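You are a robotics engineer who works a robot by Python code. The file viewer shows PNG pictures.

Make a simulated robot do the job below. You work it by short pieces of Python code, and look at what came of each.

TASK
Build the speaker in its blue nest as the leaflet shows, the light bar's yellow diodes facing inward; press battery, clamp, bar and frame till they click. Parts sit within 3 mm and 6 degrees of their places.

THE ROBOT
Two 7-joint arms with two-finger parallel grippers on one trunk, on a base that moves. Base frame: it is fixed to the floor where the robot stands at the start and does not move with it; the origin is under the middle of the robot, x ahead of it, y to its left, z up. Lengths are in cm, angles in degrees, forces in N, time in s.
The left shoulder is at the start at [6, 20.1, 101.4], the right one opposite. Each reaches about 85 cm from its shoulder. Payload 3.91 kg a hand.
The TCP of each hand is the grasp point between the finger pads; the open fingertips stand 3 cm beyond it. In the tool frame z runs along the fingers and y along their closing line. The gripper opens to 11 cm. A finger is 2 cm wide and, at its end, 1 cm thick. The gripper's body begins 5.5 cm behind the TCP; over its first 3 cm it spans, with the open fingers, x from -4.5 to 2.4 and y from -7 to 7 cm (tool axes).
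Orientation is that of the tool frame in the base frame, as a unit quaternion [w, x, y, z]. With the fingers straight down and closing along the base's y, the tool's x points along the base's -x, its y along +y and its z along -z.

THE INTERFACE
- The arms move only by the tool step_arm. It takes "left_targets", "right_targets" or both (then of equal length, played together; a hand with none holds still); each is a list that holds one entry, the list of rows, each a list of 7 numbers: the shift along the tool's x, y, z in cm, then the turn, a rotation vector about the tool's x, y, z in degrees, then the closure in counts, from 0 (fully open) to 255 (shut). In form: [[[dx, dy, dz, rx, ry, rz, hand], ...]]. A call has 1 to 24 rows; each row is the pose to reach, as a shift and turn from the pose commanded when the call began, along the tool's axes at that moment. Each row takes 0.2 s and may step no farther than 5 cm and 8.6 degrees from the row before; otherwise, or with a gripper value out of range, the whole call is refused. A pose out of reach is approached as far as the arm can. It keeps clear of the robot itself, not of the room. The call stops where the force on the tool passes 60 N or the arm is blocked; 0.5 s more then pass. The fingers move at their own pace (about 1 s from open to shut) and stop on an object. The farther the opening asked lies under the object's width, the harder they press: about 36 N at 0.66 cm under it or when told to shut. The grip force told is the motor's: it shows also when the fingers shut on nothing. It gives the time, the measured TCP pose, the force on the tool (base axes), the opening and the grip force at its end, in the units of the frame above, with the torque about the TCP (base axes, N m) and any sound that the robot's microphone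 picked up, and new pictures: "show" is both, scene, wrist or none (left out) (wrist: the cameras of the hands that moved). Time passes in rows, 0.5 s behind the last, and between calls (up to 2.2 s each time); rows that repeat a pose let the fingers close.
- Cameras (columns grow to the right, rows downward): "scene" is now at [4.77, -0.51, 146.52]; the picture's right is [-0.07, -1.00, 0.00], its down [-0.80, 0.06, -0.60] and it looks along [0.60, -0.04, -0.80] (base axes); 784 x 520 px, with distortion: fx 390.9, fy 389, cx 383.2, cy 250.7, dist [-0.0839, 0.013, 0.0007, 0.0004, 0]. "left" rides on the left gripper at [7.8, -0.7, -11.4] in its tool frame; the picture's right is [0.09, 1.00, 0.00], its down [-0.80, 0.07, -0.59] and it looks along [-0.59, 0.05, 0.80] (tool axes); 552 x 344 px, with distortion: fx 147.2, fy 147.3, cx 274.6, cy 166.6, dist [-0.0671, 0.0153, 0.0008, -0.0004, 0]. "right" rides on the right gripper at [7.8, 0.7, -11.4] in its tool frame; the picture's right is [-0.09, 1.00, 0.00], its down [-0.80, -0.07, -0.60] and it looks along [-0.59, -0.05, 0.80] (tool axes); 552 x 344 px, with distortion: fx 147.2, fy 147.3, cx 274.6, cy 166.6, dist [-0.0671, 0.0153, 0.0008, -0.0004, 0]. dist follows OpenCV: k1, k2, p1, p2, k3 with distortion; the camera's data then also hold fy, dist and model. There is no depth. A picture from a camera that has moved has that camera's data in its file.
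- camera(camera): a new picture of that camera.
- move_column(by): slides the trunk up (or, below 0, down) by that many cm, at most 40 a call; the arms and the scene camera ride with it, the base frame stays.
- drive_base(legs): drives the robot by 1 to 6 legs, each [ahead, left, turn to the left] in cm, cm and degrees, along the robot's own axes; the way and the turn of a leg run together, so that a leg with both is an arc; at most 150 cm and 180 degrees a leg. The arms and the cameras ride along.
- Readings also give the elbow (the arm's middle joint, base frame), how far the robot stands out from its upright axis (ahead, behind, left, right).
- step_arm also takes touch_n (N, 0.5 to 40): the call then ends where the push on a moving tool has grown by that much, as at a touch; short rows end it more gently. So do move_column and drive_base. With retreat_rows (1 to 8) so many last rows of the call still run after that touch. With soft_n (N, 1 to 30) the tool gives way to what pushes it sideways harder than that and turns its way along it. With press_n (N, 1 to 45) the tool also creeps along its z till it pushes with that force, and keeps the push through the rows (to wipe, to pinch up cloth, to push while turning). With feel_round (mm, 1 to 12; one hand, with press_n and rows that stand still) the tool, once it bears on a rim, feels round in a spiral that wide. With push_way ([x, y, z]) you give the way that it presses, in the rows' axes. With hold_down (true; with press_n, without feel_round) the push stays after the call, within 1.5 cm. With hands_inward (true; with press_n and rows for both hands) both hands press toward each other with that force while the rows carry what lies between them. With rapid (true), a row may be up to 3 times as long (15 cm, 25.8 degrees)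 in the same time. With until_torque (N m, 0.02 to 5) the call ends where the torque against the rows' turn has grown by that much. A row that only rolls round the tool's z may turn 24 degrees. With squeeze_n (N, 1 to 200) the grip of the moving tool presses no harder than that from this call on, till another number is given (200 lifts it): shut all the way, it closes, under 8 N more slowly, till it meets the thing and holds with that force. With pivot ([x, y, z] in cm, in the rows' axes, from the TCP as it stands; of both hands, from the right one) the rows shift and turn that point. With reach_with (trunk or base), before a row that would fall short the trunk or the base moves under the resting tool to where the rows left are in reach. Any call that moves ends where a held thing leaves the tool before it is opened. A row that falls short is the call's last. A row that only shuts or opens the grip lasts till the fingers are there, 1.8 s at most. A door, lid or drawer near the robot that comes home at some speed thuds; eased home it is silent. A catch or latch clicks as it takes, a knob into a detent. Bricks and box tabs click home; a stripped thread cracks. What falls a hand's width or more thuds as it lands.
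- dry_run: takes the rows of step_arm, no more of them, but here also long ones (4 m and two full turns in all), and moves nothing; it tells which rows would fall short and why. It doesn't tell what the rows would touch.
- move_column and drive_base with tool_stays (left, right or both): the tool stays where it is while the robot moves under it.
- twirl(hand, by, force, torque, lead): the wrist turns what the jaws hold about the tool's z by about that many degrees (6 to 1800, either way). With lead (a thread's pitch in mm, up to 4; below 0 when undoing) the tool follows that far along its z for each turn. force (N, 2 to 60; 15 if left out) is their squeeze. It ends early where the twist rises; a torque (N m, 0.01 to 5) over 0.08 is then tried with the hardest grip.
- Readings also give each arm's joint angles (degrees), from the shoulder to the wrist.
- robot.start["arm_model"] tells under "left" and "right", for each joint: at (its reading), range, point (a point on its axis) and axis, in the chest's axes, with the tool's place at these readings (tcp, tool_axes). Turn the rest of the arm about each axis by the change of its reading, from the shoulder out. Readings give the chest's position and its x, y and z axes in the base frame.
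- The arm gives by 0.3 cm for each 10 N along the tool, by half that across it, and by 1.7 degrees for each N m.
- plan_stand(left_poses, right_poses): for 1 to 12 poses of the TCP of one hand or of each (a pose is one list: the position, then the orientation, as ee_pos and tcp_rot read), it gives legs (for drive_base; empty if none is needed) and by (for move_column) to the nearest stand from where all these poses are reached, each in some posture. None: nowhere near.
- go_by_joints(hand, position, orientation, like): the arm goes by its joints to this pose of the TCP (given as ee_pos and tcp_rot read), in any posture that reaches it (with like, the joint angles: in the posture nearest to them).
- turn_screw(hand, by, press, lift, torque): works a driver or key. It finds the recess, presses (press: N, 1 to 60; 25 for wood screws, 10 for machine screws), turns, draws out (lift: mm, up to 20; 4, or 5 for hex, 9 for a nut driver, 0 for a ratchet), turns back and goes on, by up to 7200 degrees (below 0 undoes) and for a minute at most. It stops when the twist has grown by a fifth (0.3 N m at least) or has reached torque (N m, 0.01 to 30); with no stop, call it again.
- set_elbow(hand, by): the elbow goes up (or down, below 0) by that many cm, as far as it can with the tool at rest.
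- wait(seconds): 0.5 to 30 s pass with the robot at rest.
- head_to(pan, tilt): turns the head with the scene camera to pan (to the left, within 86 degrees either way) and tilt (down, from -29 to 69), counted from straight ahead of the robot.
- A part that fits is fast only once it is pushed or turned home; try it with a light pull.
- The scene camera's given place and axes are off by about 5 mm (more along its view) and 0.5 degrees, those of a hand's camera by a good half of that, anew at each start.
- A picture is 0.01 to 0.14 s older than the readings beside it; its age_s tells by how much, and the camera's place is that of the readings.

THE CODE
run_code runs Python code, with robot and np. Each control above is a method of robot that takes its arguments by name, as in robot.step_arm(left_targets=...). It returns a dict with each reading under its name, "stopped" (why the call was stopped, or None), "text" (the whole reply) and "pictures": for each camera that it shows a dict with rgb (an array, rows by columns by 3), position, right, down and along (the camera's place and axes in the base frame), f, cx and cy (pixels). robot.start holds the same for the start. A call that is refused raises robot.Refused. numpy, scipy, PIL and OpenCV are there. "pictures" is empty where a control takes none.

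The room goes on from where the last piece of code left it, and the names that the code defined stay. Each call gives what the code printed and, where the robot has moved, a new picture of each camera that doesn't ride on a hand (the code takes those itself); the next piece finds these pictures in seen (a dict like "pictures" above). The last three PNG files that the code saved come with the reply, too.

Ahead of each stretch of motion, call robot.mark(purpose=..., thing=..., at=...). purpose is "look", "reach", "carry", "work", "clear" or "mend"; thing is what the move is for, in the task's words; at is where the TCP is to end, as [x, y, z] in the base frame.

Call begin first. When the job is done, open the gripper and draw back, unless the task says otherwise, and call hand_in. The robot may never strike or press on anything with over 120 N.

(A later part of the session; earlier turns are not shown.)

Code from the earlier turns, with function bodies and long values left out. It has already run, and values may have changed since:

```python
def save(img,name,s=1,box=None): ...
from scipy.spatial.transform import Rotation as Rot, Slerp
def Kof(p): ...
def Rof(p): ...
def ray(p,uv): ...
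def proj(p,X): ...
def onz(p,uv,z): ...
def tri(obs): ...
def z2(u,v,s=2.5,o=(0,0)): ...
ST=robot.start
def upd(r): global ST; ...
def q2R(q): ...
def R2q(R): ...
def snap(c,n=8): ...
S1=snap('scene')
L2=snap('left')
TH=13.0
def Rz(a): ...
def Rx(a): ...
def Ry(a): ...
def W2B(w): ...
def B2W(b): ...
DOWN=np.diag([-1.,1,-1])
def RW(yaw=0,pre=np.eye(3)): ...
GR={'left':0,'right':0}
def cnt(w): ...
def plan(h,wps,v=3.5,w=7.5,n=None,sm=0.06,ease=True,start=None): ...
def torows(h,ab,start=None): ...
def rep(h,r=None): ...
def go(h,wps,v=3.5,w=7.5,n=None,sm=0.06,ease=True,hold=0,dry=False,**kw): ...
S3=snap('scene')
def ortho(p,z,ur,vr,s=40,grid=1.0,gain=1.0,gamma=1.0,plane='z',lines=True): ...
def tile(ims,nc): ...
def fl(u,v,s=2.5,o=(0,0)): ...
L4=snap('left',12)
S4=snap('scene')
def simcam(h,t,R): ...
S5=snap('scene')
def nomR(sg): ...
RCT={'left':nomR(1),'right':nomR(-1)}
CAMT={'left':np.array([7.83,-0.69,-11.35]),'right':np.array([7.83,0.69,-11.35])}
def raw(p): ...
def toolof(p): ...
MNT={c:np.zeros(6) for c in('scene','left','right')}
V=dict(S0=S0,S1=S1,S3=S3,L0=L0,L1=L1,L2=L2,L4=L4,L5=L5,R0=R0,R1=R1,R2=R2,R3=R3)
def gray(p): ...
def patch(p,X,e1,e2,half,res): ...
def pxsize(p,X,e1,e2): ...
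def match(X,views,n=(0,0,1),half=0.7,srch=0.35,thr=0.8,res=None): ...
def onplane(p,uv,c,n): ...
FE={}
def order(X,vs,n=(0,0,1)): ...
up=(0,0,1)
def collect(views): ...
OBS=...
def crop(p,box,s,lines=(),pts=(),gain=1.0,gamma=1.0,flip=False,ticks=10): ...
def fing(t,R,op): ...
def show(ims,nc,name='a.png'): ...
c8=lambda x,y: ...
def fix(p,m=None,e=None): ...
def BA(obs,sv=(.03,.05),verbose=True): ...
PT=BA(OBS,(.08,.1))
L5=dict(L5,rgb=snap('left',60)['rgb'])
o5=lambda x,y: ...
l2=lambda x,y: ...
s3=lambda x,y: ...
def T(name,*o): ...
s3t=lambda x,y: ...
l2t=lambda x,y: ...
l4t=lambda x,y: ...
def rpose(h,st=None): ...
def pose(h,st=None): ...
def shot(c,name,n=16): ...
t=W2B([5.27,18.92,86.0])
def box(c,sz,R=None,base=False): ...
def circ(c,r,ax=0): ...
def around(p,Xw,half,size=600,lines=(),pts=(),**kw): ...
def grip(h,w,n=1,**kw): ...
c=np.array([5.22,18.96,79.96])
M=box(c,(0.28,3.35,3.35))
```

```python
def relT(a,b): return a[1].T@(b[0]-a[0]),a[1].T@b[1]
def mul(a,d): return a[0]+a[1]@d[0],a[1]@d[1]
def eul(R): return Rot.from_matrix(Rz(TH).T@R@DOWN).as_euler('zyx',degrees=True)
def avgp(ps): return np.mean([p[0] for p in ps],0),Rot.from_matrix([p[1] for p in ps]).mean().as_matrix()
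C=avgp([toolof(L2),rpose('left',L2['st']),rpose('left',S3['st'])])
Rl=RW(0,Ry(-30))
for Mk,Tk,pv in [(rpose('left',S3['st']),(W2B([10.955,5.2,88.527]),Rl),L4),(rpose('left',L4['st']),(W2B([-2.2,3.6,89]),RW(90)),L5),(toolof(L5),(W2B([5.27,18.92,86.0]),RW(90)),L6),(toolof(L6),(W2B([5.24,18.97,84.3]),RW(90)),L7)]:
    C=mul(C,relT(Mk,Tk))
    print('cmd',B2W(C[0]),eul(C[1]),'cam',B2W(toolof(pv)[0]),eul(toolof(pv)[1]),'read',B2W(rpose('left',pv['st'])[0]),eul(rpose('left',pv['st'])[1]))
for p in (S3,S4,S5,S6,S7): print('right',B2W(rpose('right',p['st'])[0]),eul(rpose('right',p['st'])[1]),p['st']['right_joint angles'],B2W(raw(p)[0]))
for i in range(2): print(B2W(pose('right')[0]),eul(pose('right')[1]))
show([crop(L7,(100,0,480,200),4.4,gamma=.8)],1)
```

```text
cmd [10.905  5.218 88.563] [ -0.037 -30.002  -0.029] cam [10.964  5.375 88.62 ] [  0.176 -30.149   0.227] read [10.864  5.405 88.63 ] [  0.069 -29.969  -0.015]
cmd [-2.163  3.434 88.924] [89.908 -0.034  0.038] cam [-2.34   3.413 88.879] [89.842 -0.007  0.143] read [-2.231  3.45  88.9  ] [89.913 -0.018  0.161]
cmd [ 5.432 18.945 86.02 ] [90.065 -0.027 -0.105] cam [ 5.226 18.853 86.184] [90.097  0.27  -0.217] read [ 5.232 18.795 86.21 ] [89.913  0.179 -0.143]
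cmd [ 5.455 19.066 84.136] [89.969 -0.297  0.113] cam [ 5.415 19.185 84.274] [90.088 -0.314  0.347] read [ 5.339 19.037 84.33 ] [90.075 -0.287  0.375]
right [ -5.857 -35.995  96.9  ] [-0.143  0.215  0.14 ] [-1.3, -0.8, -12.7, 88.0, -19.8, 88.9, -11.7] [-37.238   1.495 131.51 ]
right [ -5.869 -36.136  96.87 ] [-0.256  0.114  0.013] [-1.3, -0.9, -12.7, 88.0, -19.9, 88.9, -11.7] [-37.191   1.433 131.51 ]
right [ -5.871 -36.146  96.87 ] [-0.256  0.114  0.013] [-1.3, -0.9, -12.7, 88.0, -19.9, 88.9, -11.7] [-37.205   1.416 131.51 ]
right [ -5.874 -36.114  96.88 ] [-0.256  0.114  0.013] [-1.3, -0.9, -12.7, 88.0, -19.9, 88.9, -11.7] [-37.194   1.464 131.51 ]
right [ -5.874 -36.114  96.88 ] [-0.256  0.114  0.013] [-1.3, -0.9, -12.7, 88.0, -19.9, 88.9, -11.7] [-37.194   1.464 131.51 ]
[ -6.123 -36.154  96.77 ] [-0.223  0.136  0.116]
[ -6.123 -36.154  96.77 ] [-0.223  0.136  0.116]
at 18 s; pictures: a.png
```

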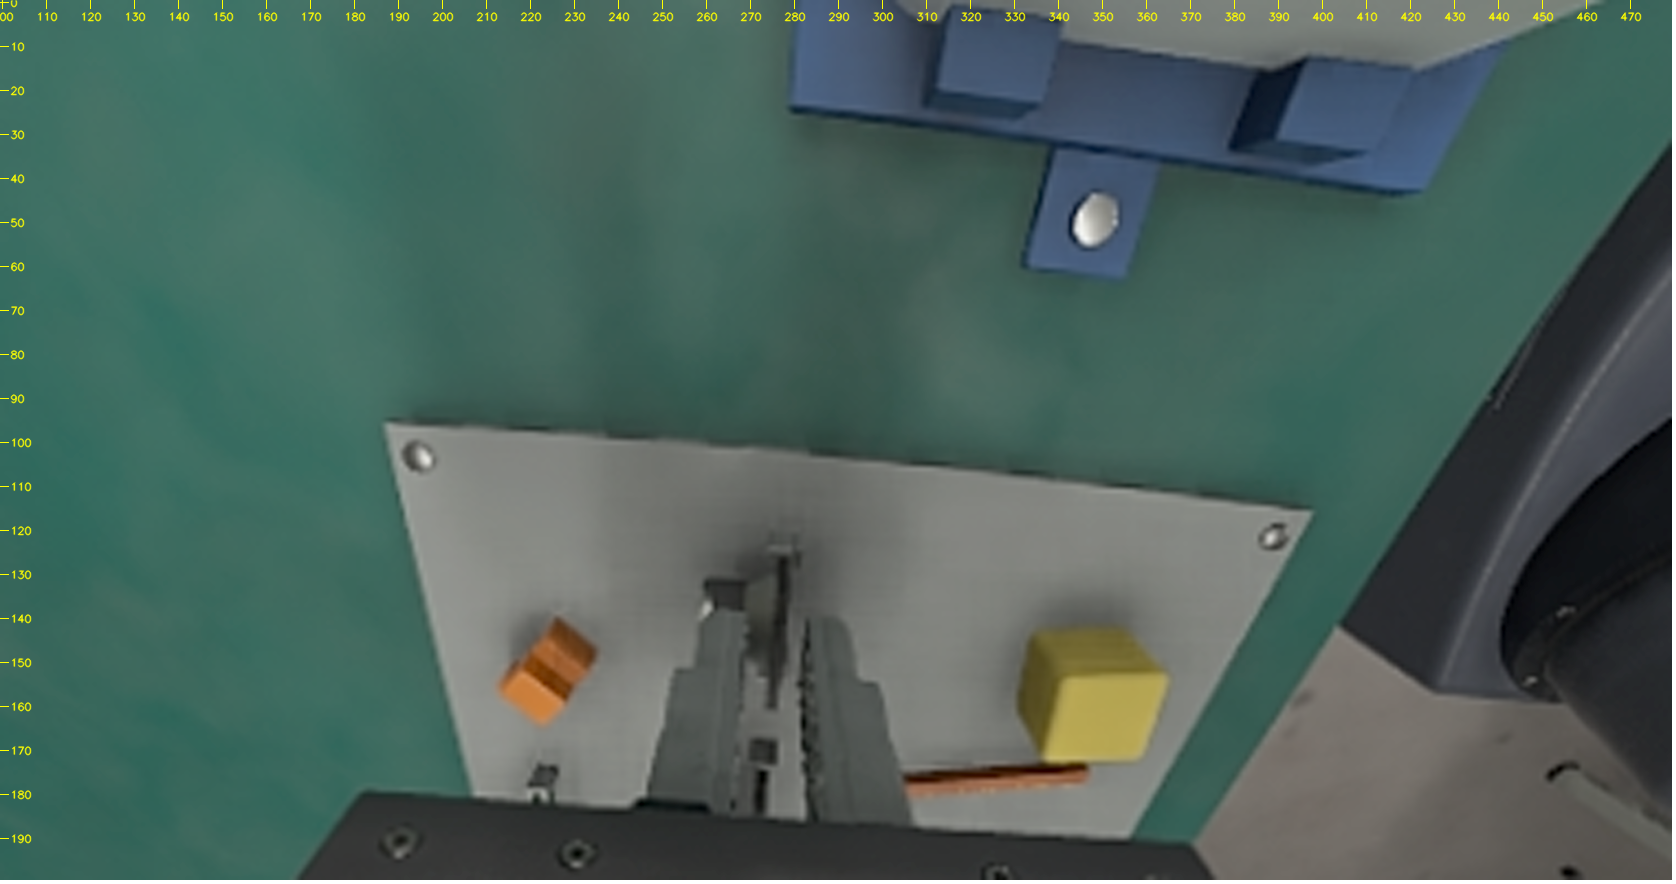

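```python
def fuse(p):
    """average the picture's pose with the TCP reading"""
    if p['cam']=='scene' or p.get('fused'): return p
    t,R=avgp([toolof(p),rpose(p['cam'],p['st'])])
    p['rawp']=t+R@CAMT[p['cam']]; p['rawR']=RCT[p['cam']]@R.T; p['fused']=True
    return fix(p)
for p in V.values(): fuse(p)
def tooltrue(p):
    m=MNT[p['cam']]; Rc=Rot.from_rotvec(m[3:],degrees=True).as_matrix().T@Rof(p); c=p['position']-Rc.T@m[:3]
    Rt=Rc.T@RCT[p['cam']]; return c-Rt@CAMT[p['cam']],Rt
for k in FE:
    if FE[k][3]['name']=='L5': FE[k][3]=L5
c7=lambda x,y: z2(x,y,4.4,(100,0))
for k,uv,z,half in [('tcB',(386,423),78.3,.5),('tcF',(1312,512),78.3,.5),('ear1',(1022,266),78.4,.5),('ear2',(1128,277),78.4,.5),('np1',(790,105),78.7,.6),('np2',(1427,188),78.7,.6)]:
    FE[k]=[onz(L7,c7(*uv),z)[0],up,half,L6]
for k in ('tBR','tFR','nL'): FE[k][0]=PT[k]; FE[k][3]=L6; FE[k][2]=0.65
for k in PT: FE[k][0]=PT[k] if len(OBS[k])>2 else FE[k][0]-[0,0,.8]
for i,w in enumerate([(-5.79,21.64),(-2.8,22.06),(-5.34,18.83),(-2.44,19.19)]): FE['fo%d'%i]=[W2B([*w,81.3]),up,0.5,L2]
OBS=collect(list(V.values())); PT=BA(OBS,(.06,.08))
for k,X in PT.items():
    if not k.startswith('lf'): print(k,B2W(X).round(2),len(OBS[k]),end='; ')
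for p in (L5,L6,L7): print(); print(B2W(tooltrue(p)[0]),eul(tooltrue(p)[1]))
c=np.array([5.25,18.94,79.96]); M=box(c,(0.28,3.35,3.35))+[circ(c+[0.85,0,0],1.05),circ(c+[1.75,0,0],1.05)]
show([around(p,c+[.5,0,0],2.8,560,M,gamma=.6) for p in (L6,L4,L2,S3,L7)]+[around(S7,c+[.5,0,0],2.8,560,M+fing(*tooltrue(L7),1.37),gamma=.6)],3)
```

```text
scene [ 0.51  -0.095  0.398  0.008 -0.282  0.165] sd [0.066 0.078 0.055 0.083 0.06  0.048]
left [-0.067 -0.186 -0.24   0.261  0.076 -0.04 ] sd [0.04  0.047 0.047 0.088 0.063 0.052]
right [ 0.135 -0.125  0.164  0.234 -0.665  0.379] sd [0.055 0.058 0.07  0.093 0.074 0.06 ]
[[2.3, 4.56, -6.31], [2.29, 2.51, -6.31], [2.16, -2.55, -6.19], [2.17, -4.64, -6.19]] [ 1.1 -0.7  2.9  1.8 -1.6 -0.7 -3.6  1.2  0.  -0.4  1.3  0.5 -2.5 -0.5 -3.1  0.8 -1.  -0.  -1.2 -0.3 -4.2 -0.2  0.1 -0.   1.   0.1  1.   0.1]
L5 8 rms 0.21 dW [ 0.045 -0.066  0.024] [-0.004  0.024 -0.025]
S0 38 rms 0.14 dW [ 0.044 -0.015 -0.022] [-0.01  -0.026  0.003]
S1 37 rms 0.11 dW [-0.018 -0.    -0.011] [-0.009 -0.013  0.018]
S3 43 rms 0.07 dW [0.003 0.007 0.039] [ 0.028  0.    -0.005]
L0 26 rms 0.16 dW [ 0.029  0.032 -0.043] [-0.01  -0.075  0.02 ]
L1 38 rms 0.14 dW [-0.005  0.027  0.024] [ 0.006 -0.001  0.029]
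L2 37 rms 0.16 dW [0.091 0.026 0.005] [0.067 0.003 0.047]
R0 14 rms 0.32 dW [0.045 0.016 0.017] [ 0.035 -0.066 -0.043]
R1 24 rms 0.24 dW [-0.01  -0.004 -0.002] [-0.013  0.043  0.031]
R2 20 rms 0.23 dW [-0.111 -0.025  0.084] [ 0.03  -0.082  0.026]
R3 11 rms 0.26 dW [ 0.075  0.008 -0.098] [-0.037  0.068  0.005]
S6 42 rms 0.07 dW [-0.011 -0.005 -0.005] [-0.005  0.015 -0.005]
S7 42 rms 0.07 dW [-0.016 -0.003 -0.004] [-0.003  0.017 -0.006]
L4 16 rms 0.13 dW [-0.018 -0.033 -0.015] [-0.015 -0.009 -0.027]
L6 12 rms 0.15 dW [ 0.055  0.016 -0.036] [0.007 0.04  0.028]
L7 12 rms 0.17 dW [-0.033 -0.032  0.039] [-0.028  0.014 -0.087]
sF1 [-5.81  2.92 83.99] 13; sF2 [-5.85 -2.11 83.95] 13; sF3 [-5.82 -3.92 83.96] 12; sB2 [ 4.2  -0.7  83.93] 11; sB3 [ 4.3  -5.48 83.96] 11; sB1 [ 4.35  4.21 83.98] 8; tFL [-8.76 37.01 78.65] 11; tFR [-8.57 15.84 78.14] 2; tBR [15.   15.81 78.29] 4; nL [-0.8   9.41 78.21] 6; nR [ -0.8  -10.54  78.44] 7; sun [ 10.1  -22.02  81.86] 11; pic0 [  8.79 -16.2   81.89] 12; pic1 [  7.79 -19.29  81.86] 11; pic2 [  6.69 -23.2   81.85] 10; sh0 [  0.11 -26.1   81.63] 8; sh1 [ -9.15 -26.06  81.93] 10; sh2 [ -0.24 -13.46  82.13] 9; sh3 [ -9.24 -13.57  81.91] 11; sh4 [ 13.34 -13.53  81.77] 9; rc0 [-5.53 -7.53 83.9 ] 13; rc1 [ 4.21 -7.58 83.91] 13; rc2 [-5.64  5.75 83.93] 12; rc3 [ 4.25  5.76 83.98] 9; newR [-5.13 54.97 78.62] 6; new [-4.7  59.46 78.59] 7; tcB [15.62 14.96 78.5 ] 11; tcF [-8.99 14.9  78.35] 12; ear1 [ 0.39 10.42 77.19] 2; ear2 [-1.8  10.38 78.17] 3; np1 [ 6.13  8.23 78.18] 5; np2 [-7.31  8.15 78.61] 2; fo0 [-5.76 21.69 81.25] 11; fo1 [-2.82 22.04 81.3 ] 8; fo2 [-5.35 18.78 81.22] 10; fo3 [-2.44 19.18 81.24] 11; 
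[-2.235  3.366 88.913] [89.844 -0.018  0.149]

[ 5.294 18.842 86.162] [90.004  0.177 -0.169]

[ 5.347 19.073 84.337] [90.003 -0.263  0.329]
at 18 s; pictures: a.png
```

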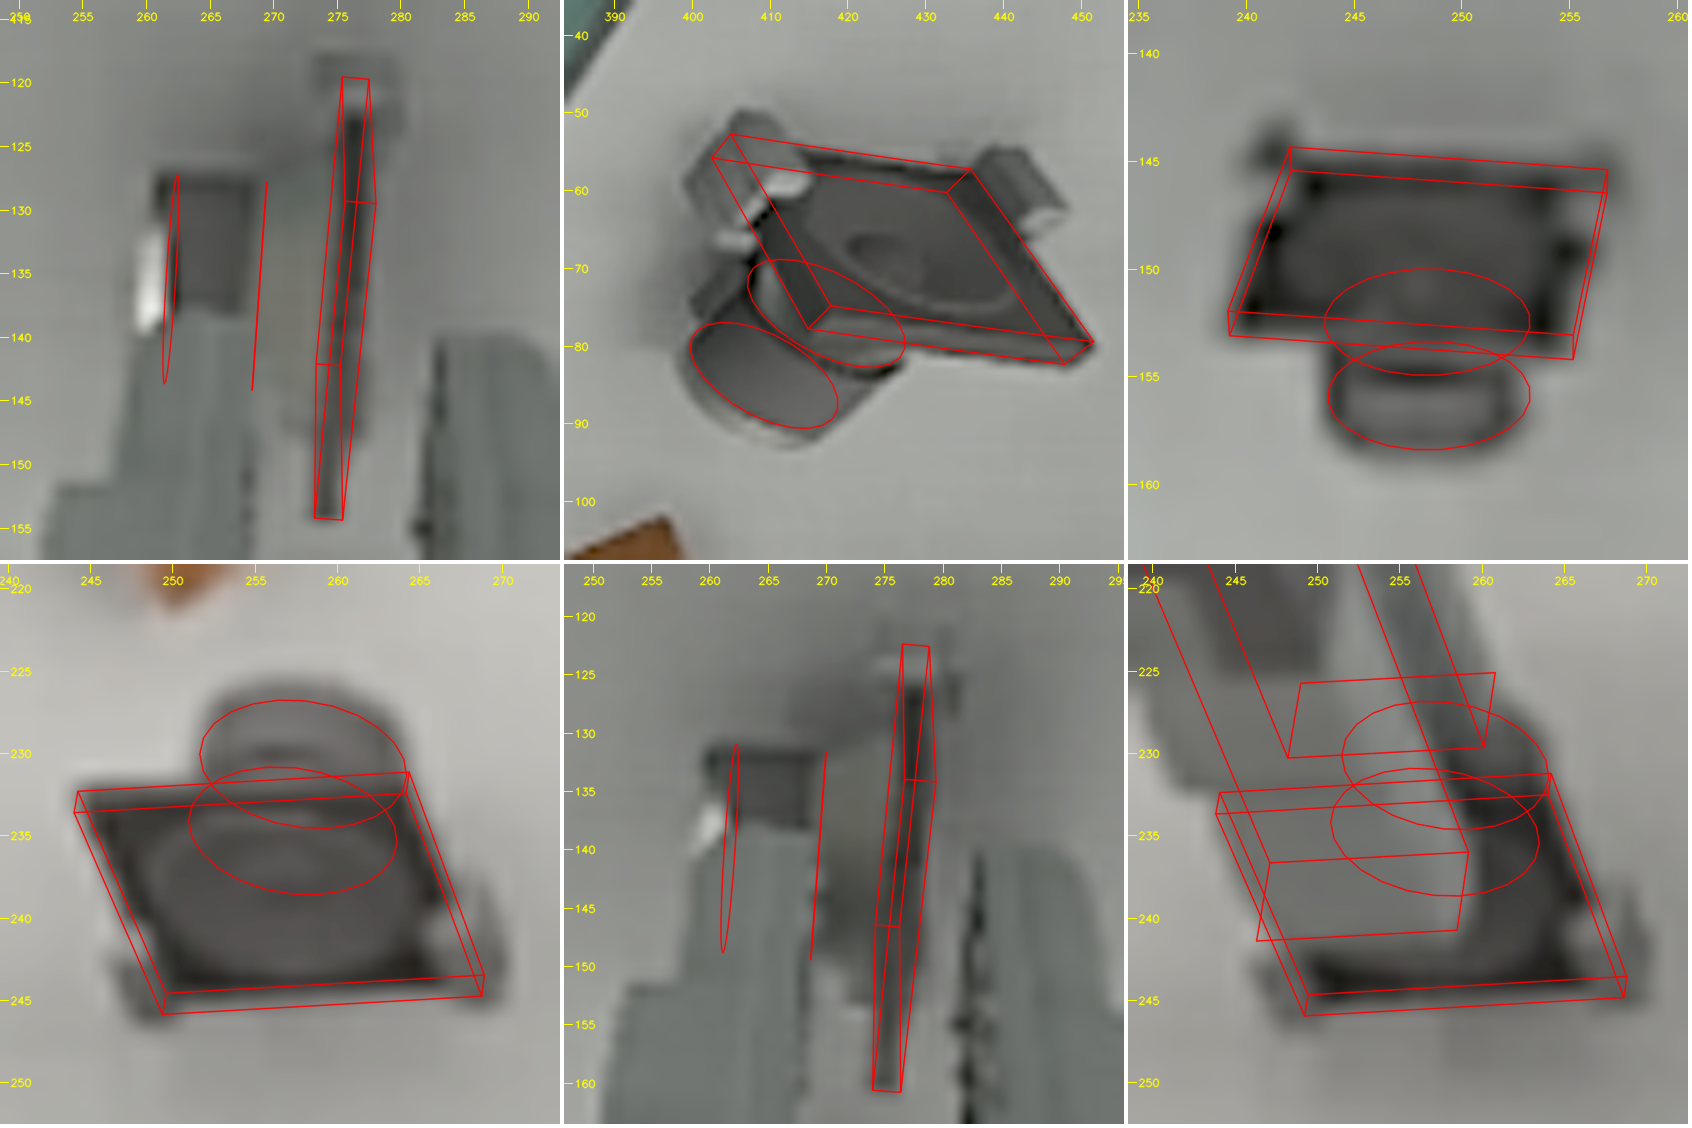

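```python
CMD={'left':(tooltrue(L7)[0],avgp([C,tooltrue(L7)])[1]),'right':avgp([pose('right'),rpose('right')])}
def meas(h):
    p=dict(robot.camera(camera=h)['pictures'][h]); p['cam']=h
    return avgp([toolof(p),rpose(h)])
def rep(h,r=None):
    r=r or ST
    p,R=meas(h)
    snd=[l for l in r['text'].split('\n') if not l.startswith(('left_','right_','time','trunk t','robot x','stands','chest','head','left joints','right joints','stopped'))]
    print(h,'t',r['time'],'W',B2W(p).round(2),eul(R).round(1),'cmd',B2W(CMD[h][0]).round(2),'F',(np.array(r[h+'_wrist_force'])@Rz(TH)).round(1),'T',(np.array(r[h+'_wrist_torque'])@Rz(TH)).round(2),'open',r[h+'_opening'],'gf',r[h+'_grasp_force'],'stop',(r['stopped'] or '')[:90],snd)
def go(h,wps,v=3.5,w=7.5,n=None,sm=0.06,ease=True,hold=0,dry=False,pre=None,**kw):
    ab=plan(h,wps,v,w,n,sm,ease,start=CMD[h]); rows=torows(h,ab,CMD[h]); rows+= [rows[-1]]*hold
    if dry:
        print(robot.dry_run(**{h+'_targets':[rows]})['text']); return ab
    r=upd(robot.step_arm(**{h+'_targets':[rows]},**kw)); GR[h]=rows[-1][6]
    if r['stopped'] or 'press_n' in kw or 'soft_n' in kw:
        m=meas(h); pts=[CMD[h]]+[a[:2] for a in ab]; best=None
        if 'press_n' in kw and 'feel_round' not in kw and 'soft_n' not in kw:
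            z=ab[-1][1][:,2]; CMD[h]=(ab[-1][0]+z*((m[0]-ab[-1][0])@z-0.03*(np.array(r[h+'_wrist_force'])@z)),ab[-1][1])
        elif 'press_n' in kw or 'soft_n' in kw: CMD[h]=m
        else:
            for a,b in zip(pts[:-1],pts[1:]):
                d=b[0]-a[0]; s=np.clip((m[0]-a[0])@d/(d@d+1e-12),0,1); q=a[0]+s*d; e=np.linalg.norm(q-m[0])
                if best is None or e<best[0]: best=(e,q,Slerp([0,1],Rot.from_matrix([a[1],b[1]]))(s).as_matrix())
            CMD[h]=best[1:]
    else: CMD[h]=ab[-1][:2]
    rep(h); return r
ab=[(W2B([5.29,18.97,84.47]),RW(90),GR['left'])]+[(W2B([5.29,18.97,84.47]),RW(90),255)]*3
r=upd(robot.step_arm(left_targets=[torows('left',ab,CMD['left'])])); CMD['left']=ab[-1][:2]; GR['left']=255; rep('left')
shot('left','L8',16); fuse(L8)
show([around(L8,c+[.5,0,0],2.8,700,gamma=.6),around(shot('scene','S8'),c+[.5,0,0],2.8,700,gamma=.6)],2)
```

```text
left t 18.8 W [ 5.29 18.81 84.59] [90.  -0.2 -0.2] cmd [ 5.29 18.97 84.47] F [-0.7  0.3  3.8] T [ 0.02 -0.04 -0.04] open 0.18 gf 36.3 stop  []
at 19 s; pictures: scene, a.png
```

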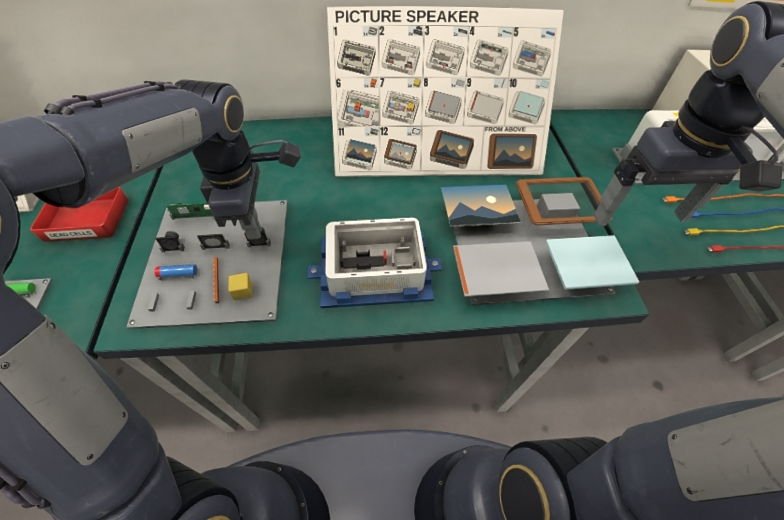

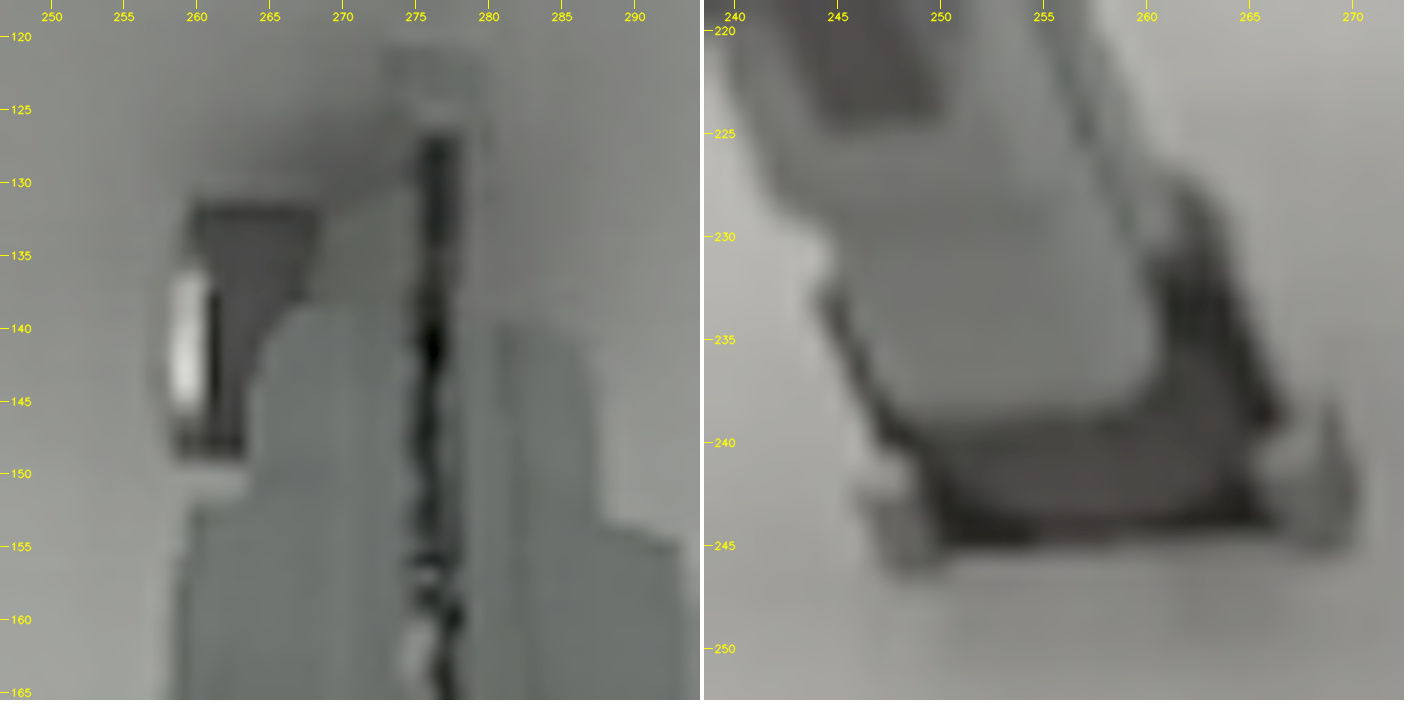

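```python
robot.mark(purpose='carry',thing='first speaker driver',at=W2B([-4.95,3.22,87.1]).tolist())
go('left',[(W2B([5.29,18.97,85.3]),RW(90))],v=0.4)
shot('left','L9',16); fuse(L9)
t,R=tooltrue(L9)
def drv(t,R,x=0,y=0,z=4.55,w=3.35):
    return box(t+R@[x,y,z],(w,0.28,w),R,base=True)
show([around(L9,c+[.5,0,.7],2.8,700,drv(t,R),gamma=.6),around(shot('scene','S9'),c+[.5,0,.7],2.8,700,drv(t,R),gamma=.6)],2)
```

```text
left t 19.9 W [ 5.49 18.93 85.27] [90.   0.  -0.3] cmd [ 5.29 18.97 85.3 ] F [-1.3 -2.4 -0.5] T [-0.09  0.11 -0.01] open 0.18 gf 36.1 stop  []
at 20 s; pictures: scene, a.png
```

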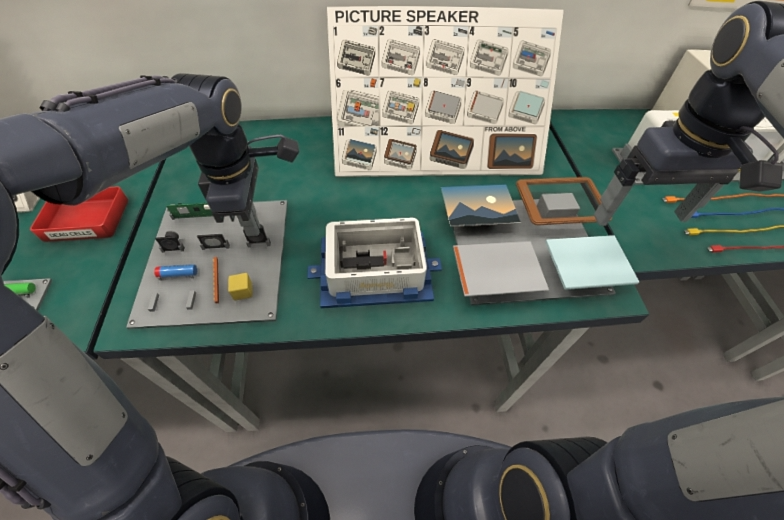

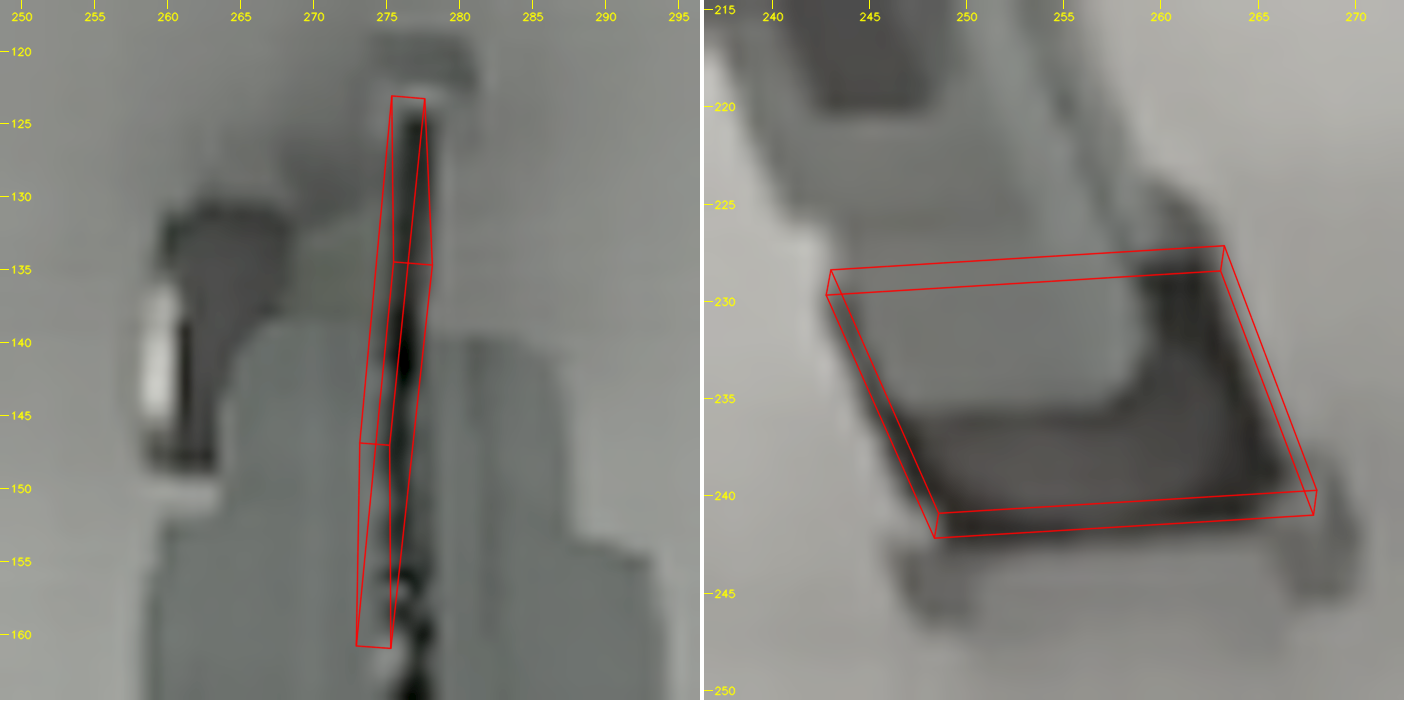

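```python
def run(h,ab,**kw):
    global plan
    _p=plan; plan=lambda *a,**k: ab
    try: return go(h,None,**kw)
    finally: plan=_p
def carry(h,tgt,R,top,lift=(0.3,0.8,1.6),drop=(1.0,0.4,0.1,0),v=3.2,w=7.5,g=None,**kw):
    p0,R0_=CMD[h]; w0=B2W(p0); tgt=np.array(tgt,float); g0=GR[h]; g=g0 if g is None else g
    ab=[(p0+[0,0,d],R0_,g0) for d in lift]
    s=ab[-1][:2] if ab else CMD[h]; d=tgt-w0; L=np.linalg.norm(d[:2]); f=min(.25,2.5/max(L,1e-3))
    sl=Slerp([0,1],Rot.from_matrix([R0_,R]))
    a=w0+d*f; a[2]=top; b=w0+d*(1-f*.4); b[2]=top
    ab+=plan(h,[(W2B(a),sl(.12).as_matrix(),g0+(g-g0)*.2),(W2B(b),R,g),(W2B(tgt+[0,0,drop[0]]),R,g)],v=v,w=w,start=s,ease=False)
    ab+=[(W2B(tgt+[0,0,d]),R,g) for d in drop[1:]]
    if kw.get('dry'):
        print(len(ab),[B2W(a[0]).round(1).tolist() for a in ab])
    return run(h,ab,**kw)
carry('left',[-4.75,3.2,89.5],RW(90),91.8,dry=True)
```

```text
13 [[5.3, 19.0, 85.6], [5.3, 19.0, 86.1], [5.3, 19.0, 86.9], [4.5, 17.7, 89.7], [3.4, 16.0, 91.6], [1.8, 13.4, 91.8], [0.0, 10.7, 91.8], [-1.7, 8.0, 91.8], [-3.4, 5.4, 91.7], [-4.7, 3.2, 90.5], [-4.7, 3.2, 89.9], [-4.7, 3.2, 89.6], [-4.7, 3.2, 89.5]]
every row is in reach
at 20 s; pictures: scene
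```

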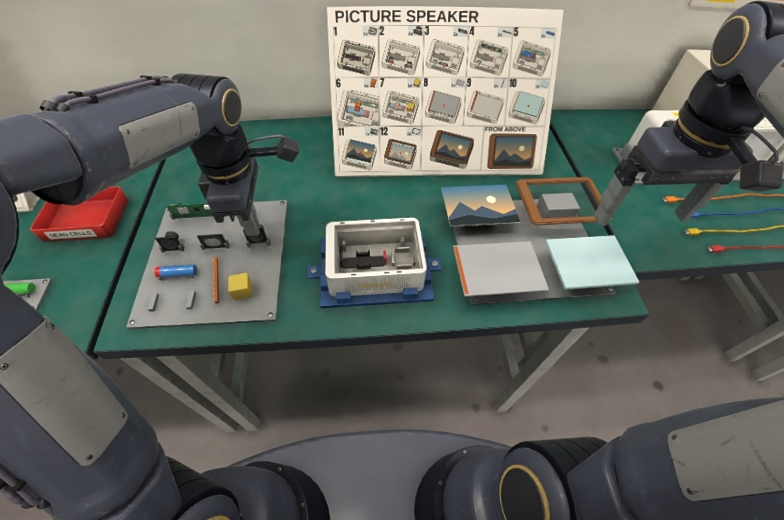

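```python
carry('left',[-4.75,3.2,89.5],RW(90),92,drop=(1.8,1.0,0.4,0.1,0),v=2.8)
shot('left','L10',40); fuse(L10); shot('scene','S10')
show([ortho(L10,81.85,(-6.8,5.5),(-9,8),95,grid=1,gain=1.3,gamma=.8,lines=True)],1)
t,R=tooltrue(L10)
show([around(L10,B2W(t)-[0,0,4.5],2.8,700,drv(t,R),gamma=.6),around(S10,B2W(t)-[0,0,4.5],2.8,700,drv(t,R),gamma=.6)],2,'b.png')
```

```text
left t 22.0 W [-1.45  8.3  92.13] [90.1 -0.2 -0. ] cmd [-1.49  8.33 92.  ] F [ 0.3 -0.5  0.2] T [ 0.03 -0.02  0.02] open 0.0 gf 28.1 stop stopped in row 9 (left hand): the held thing left the tool; the commanded pose is now the  []
at 22 s; pictures: scene, a.png, b.png
```

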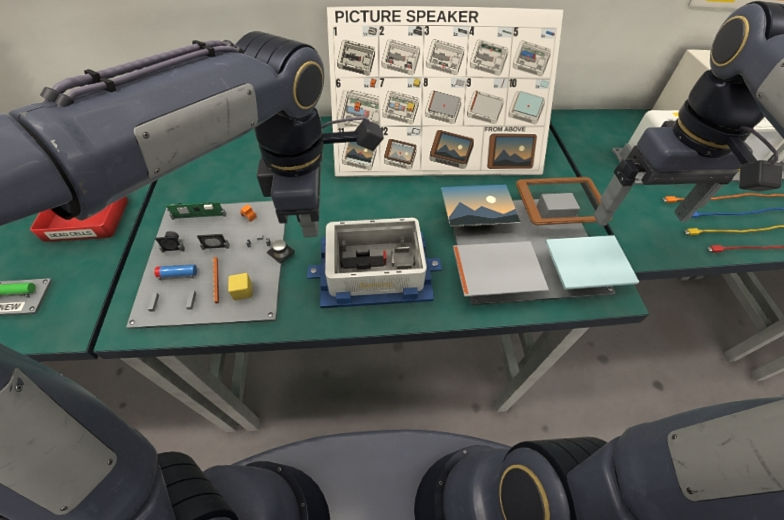

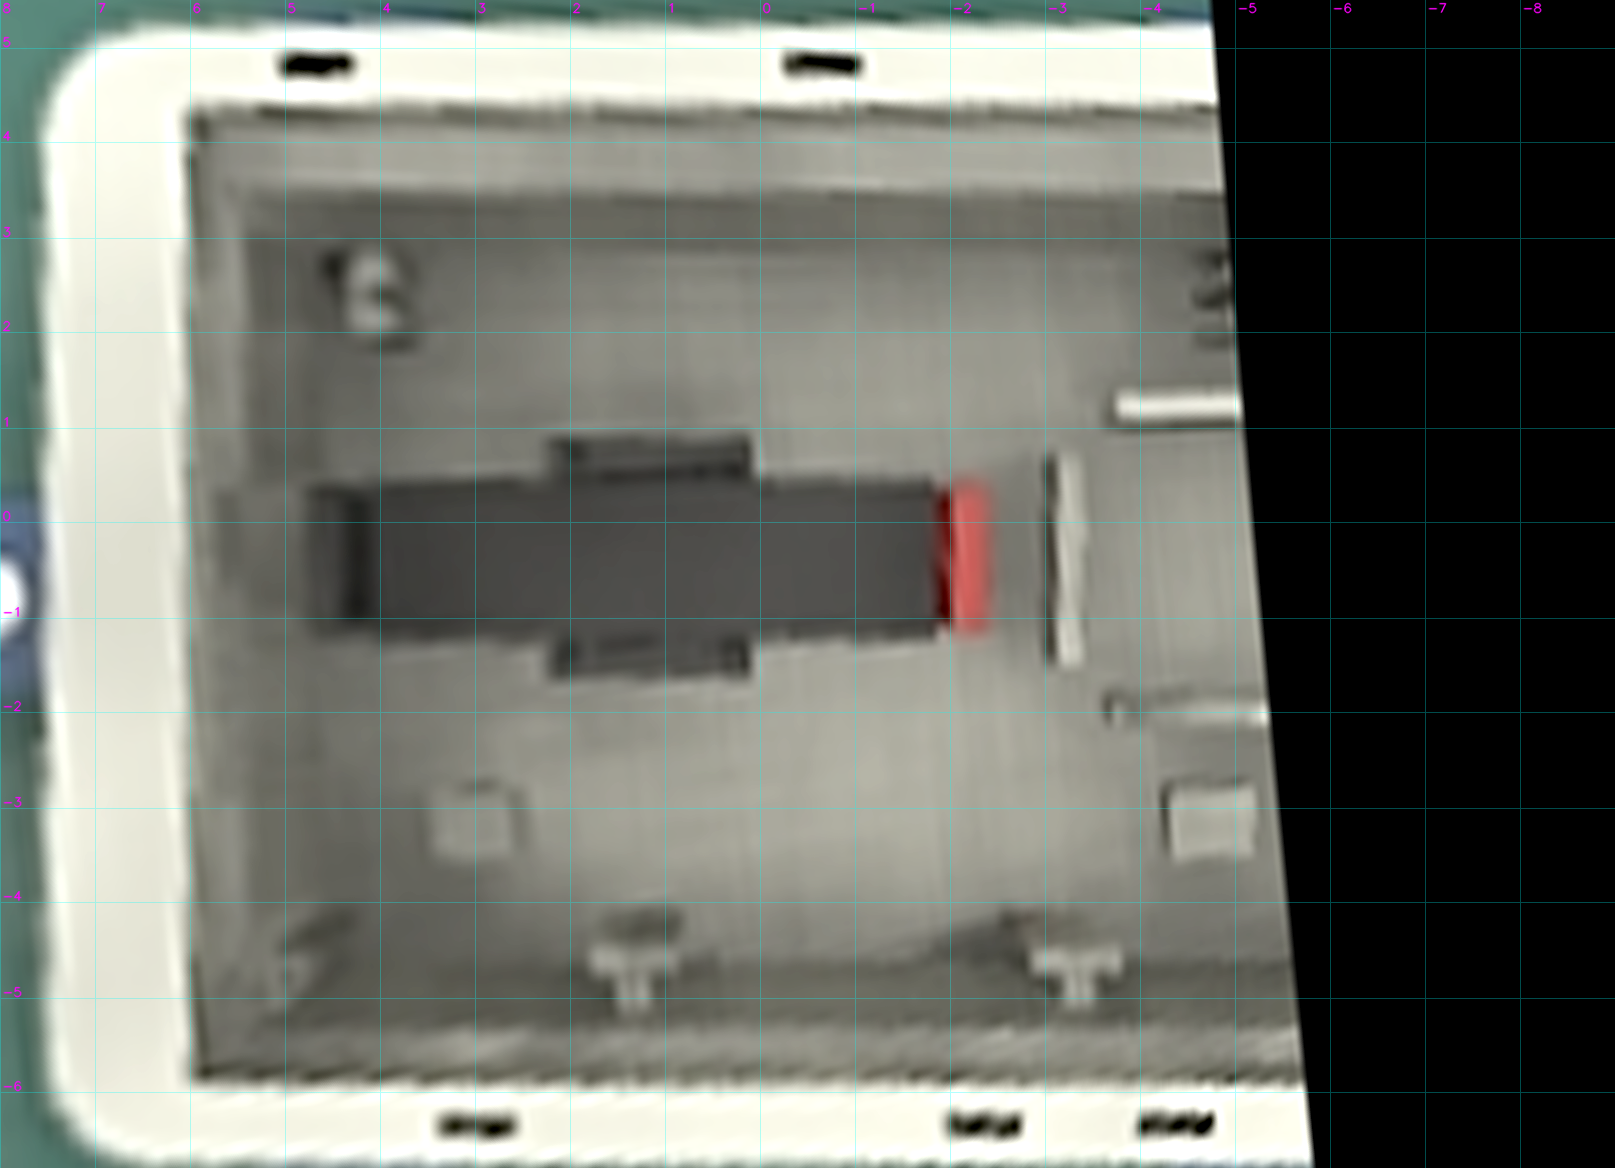

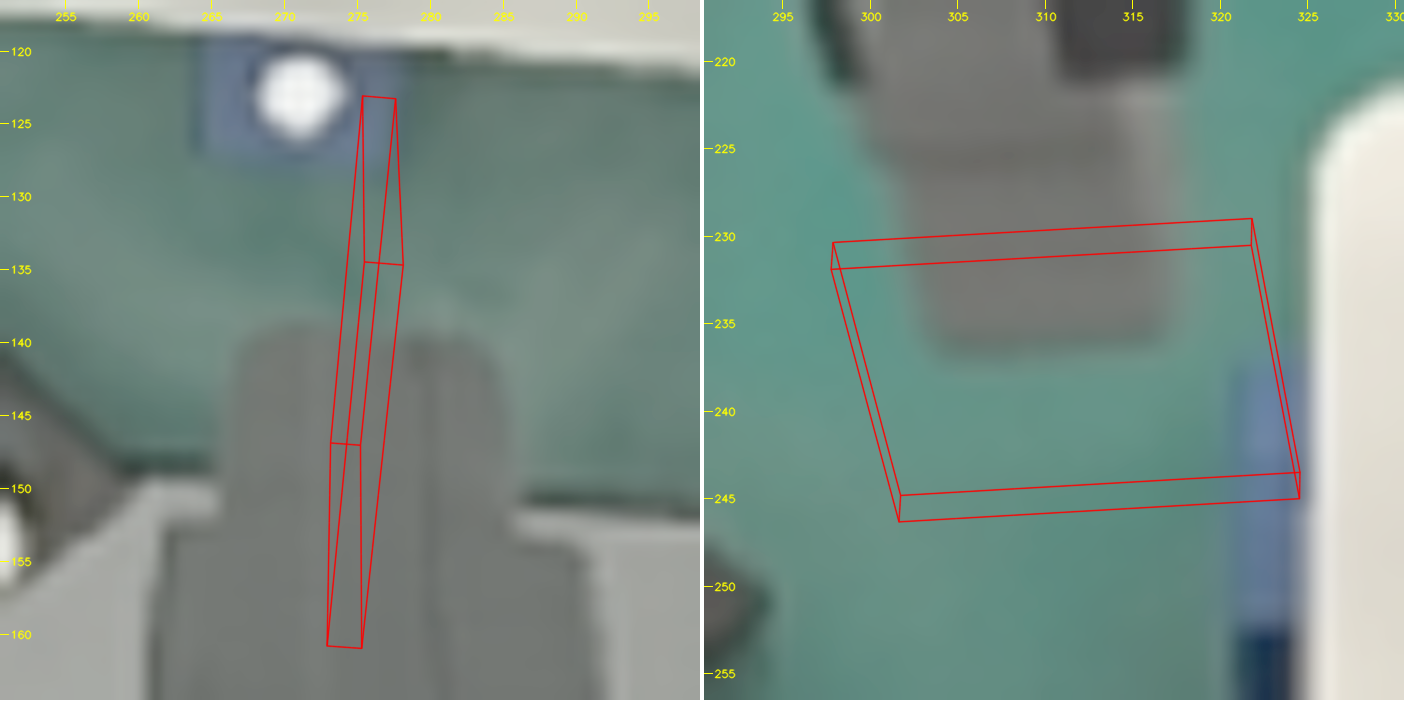

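```python
print(ST['text'])
CMD['left']=meas('left')
shot('right','R10',30); fuse(R10)
show([ortho(p,78.6,(-1,8),(11,22),60,grid=1,gain=1.2,gamma=.7) for p in (S10,L10)]+[around(p,[3.3,15,79.3],3.2,660,gamma=.6) for p in (S10,L10)],2)
```

```text
time: 22.0
left_ee_pos: [49.21, 5.74, 92.18]
left_tcp_rot: [-0.001, 0.783, -0.622, 0.001]
left_wrist_force: [0.4, -0.4, 0.2]
left_wrist_torque: [0.03, -0.01, 0.02]
left_opening: 0.0
left_grasp_force: 28.1
left_joint angles: [-40.3, 20.6, -10.0, 91.6, -14.0, 78.5, 124.8]
left_elbow: [20.72, 16.98, 118.67]
right_ee_pos: [54.9, -38.55, 96.87]
right_tcp_rot: [-0.001, -0.111, 0.994, 0.0]
right_wrist_force: [-0.5, -0.4, -0.7]
right_wrist_torque: [0.02, 0.01, 0.0]
right_opening: 10.99
right_grasp_force: 0.1
right_joint angles: [-1.3, -0.9, -12.7, 88.0, -19.9, 88.9, -11.7]
right_elbow: [23.73, -39.01, 118.32]
left joints allow a turn about the tool's z of: [340.0, -50.0]
trunk travel left (down, up): [-30.8, 28.2]
robot x, y, heading: [11.2, -9.26, 12.7]
stands out: [46.1, 28.7, 30.5, 45.2]
chest position: [11.24, -9.42, 86.35]
chest axes: [[0.975, 0.2222, -0.0012], [-0.2222, 0.975, 0.0009], [0.0013, -0.0006, 1.0]]
head pan, tilt: [-4.1, 53.2]
stopped in row 9 (left hand): the held thing left the tool; the commanded pose is now the measured one
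at 22 s; pictures: a.png
```

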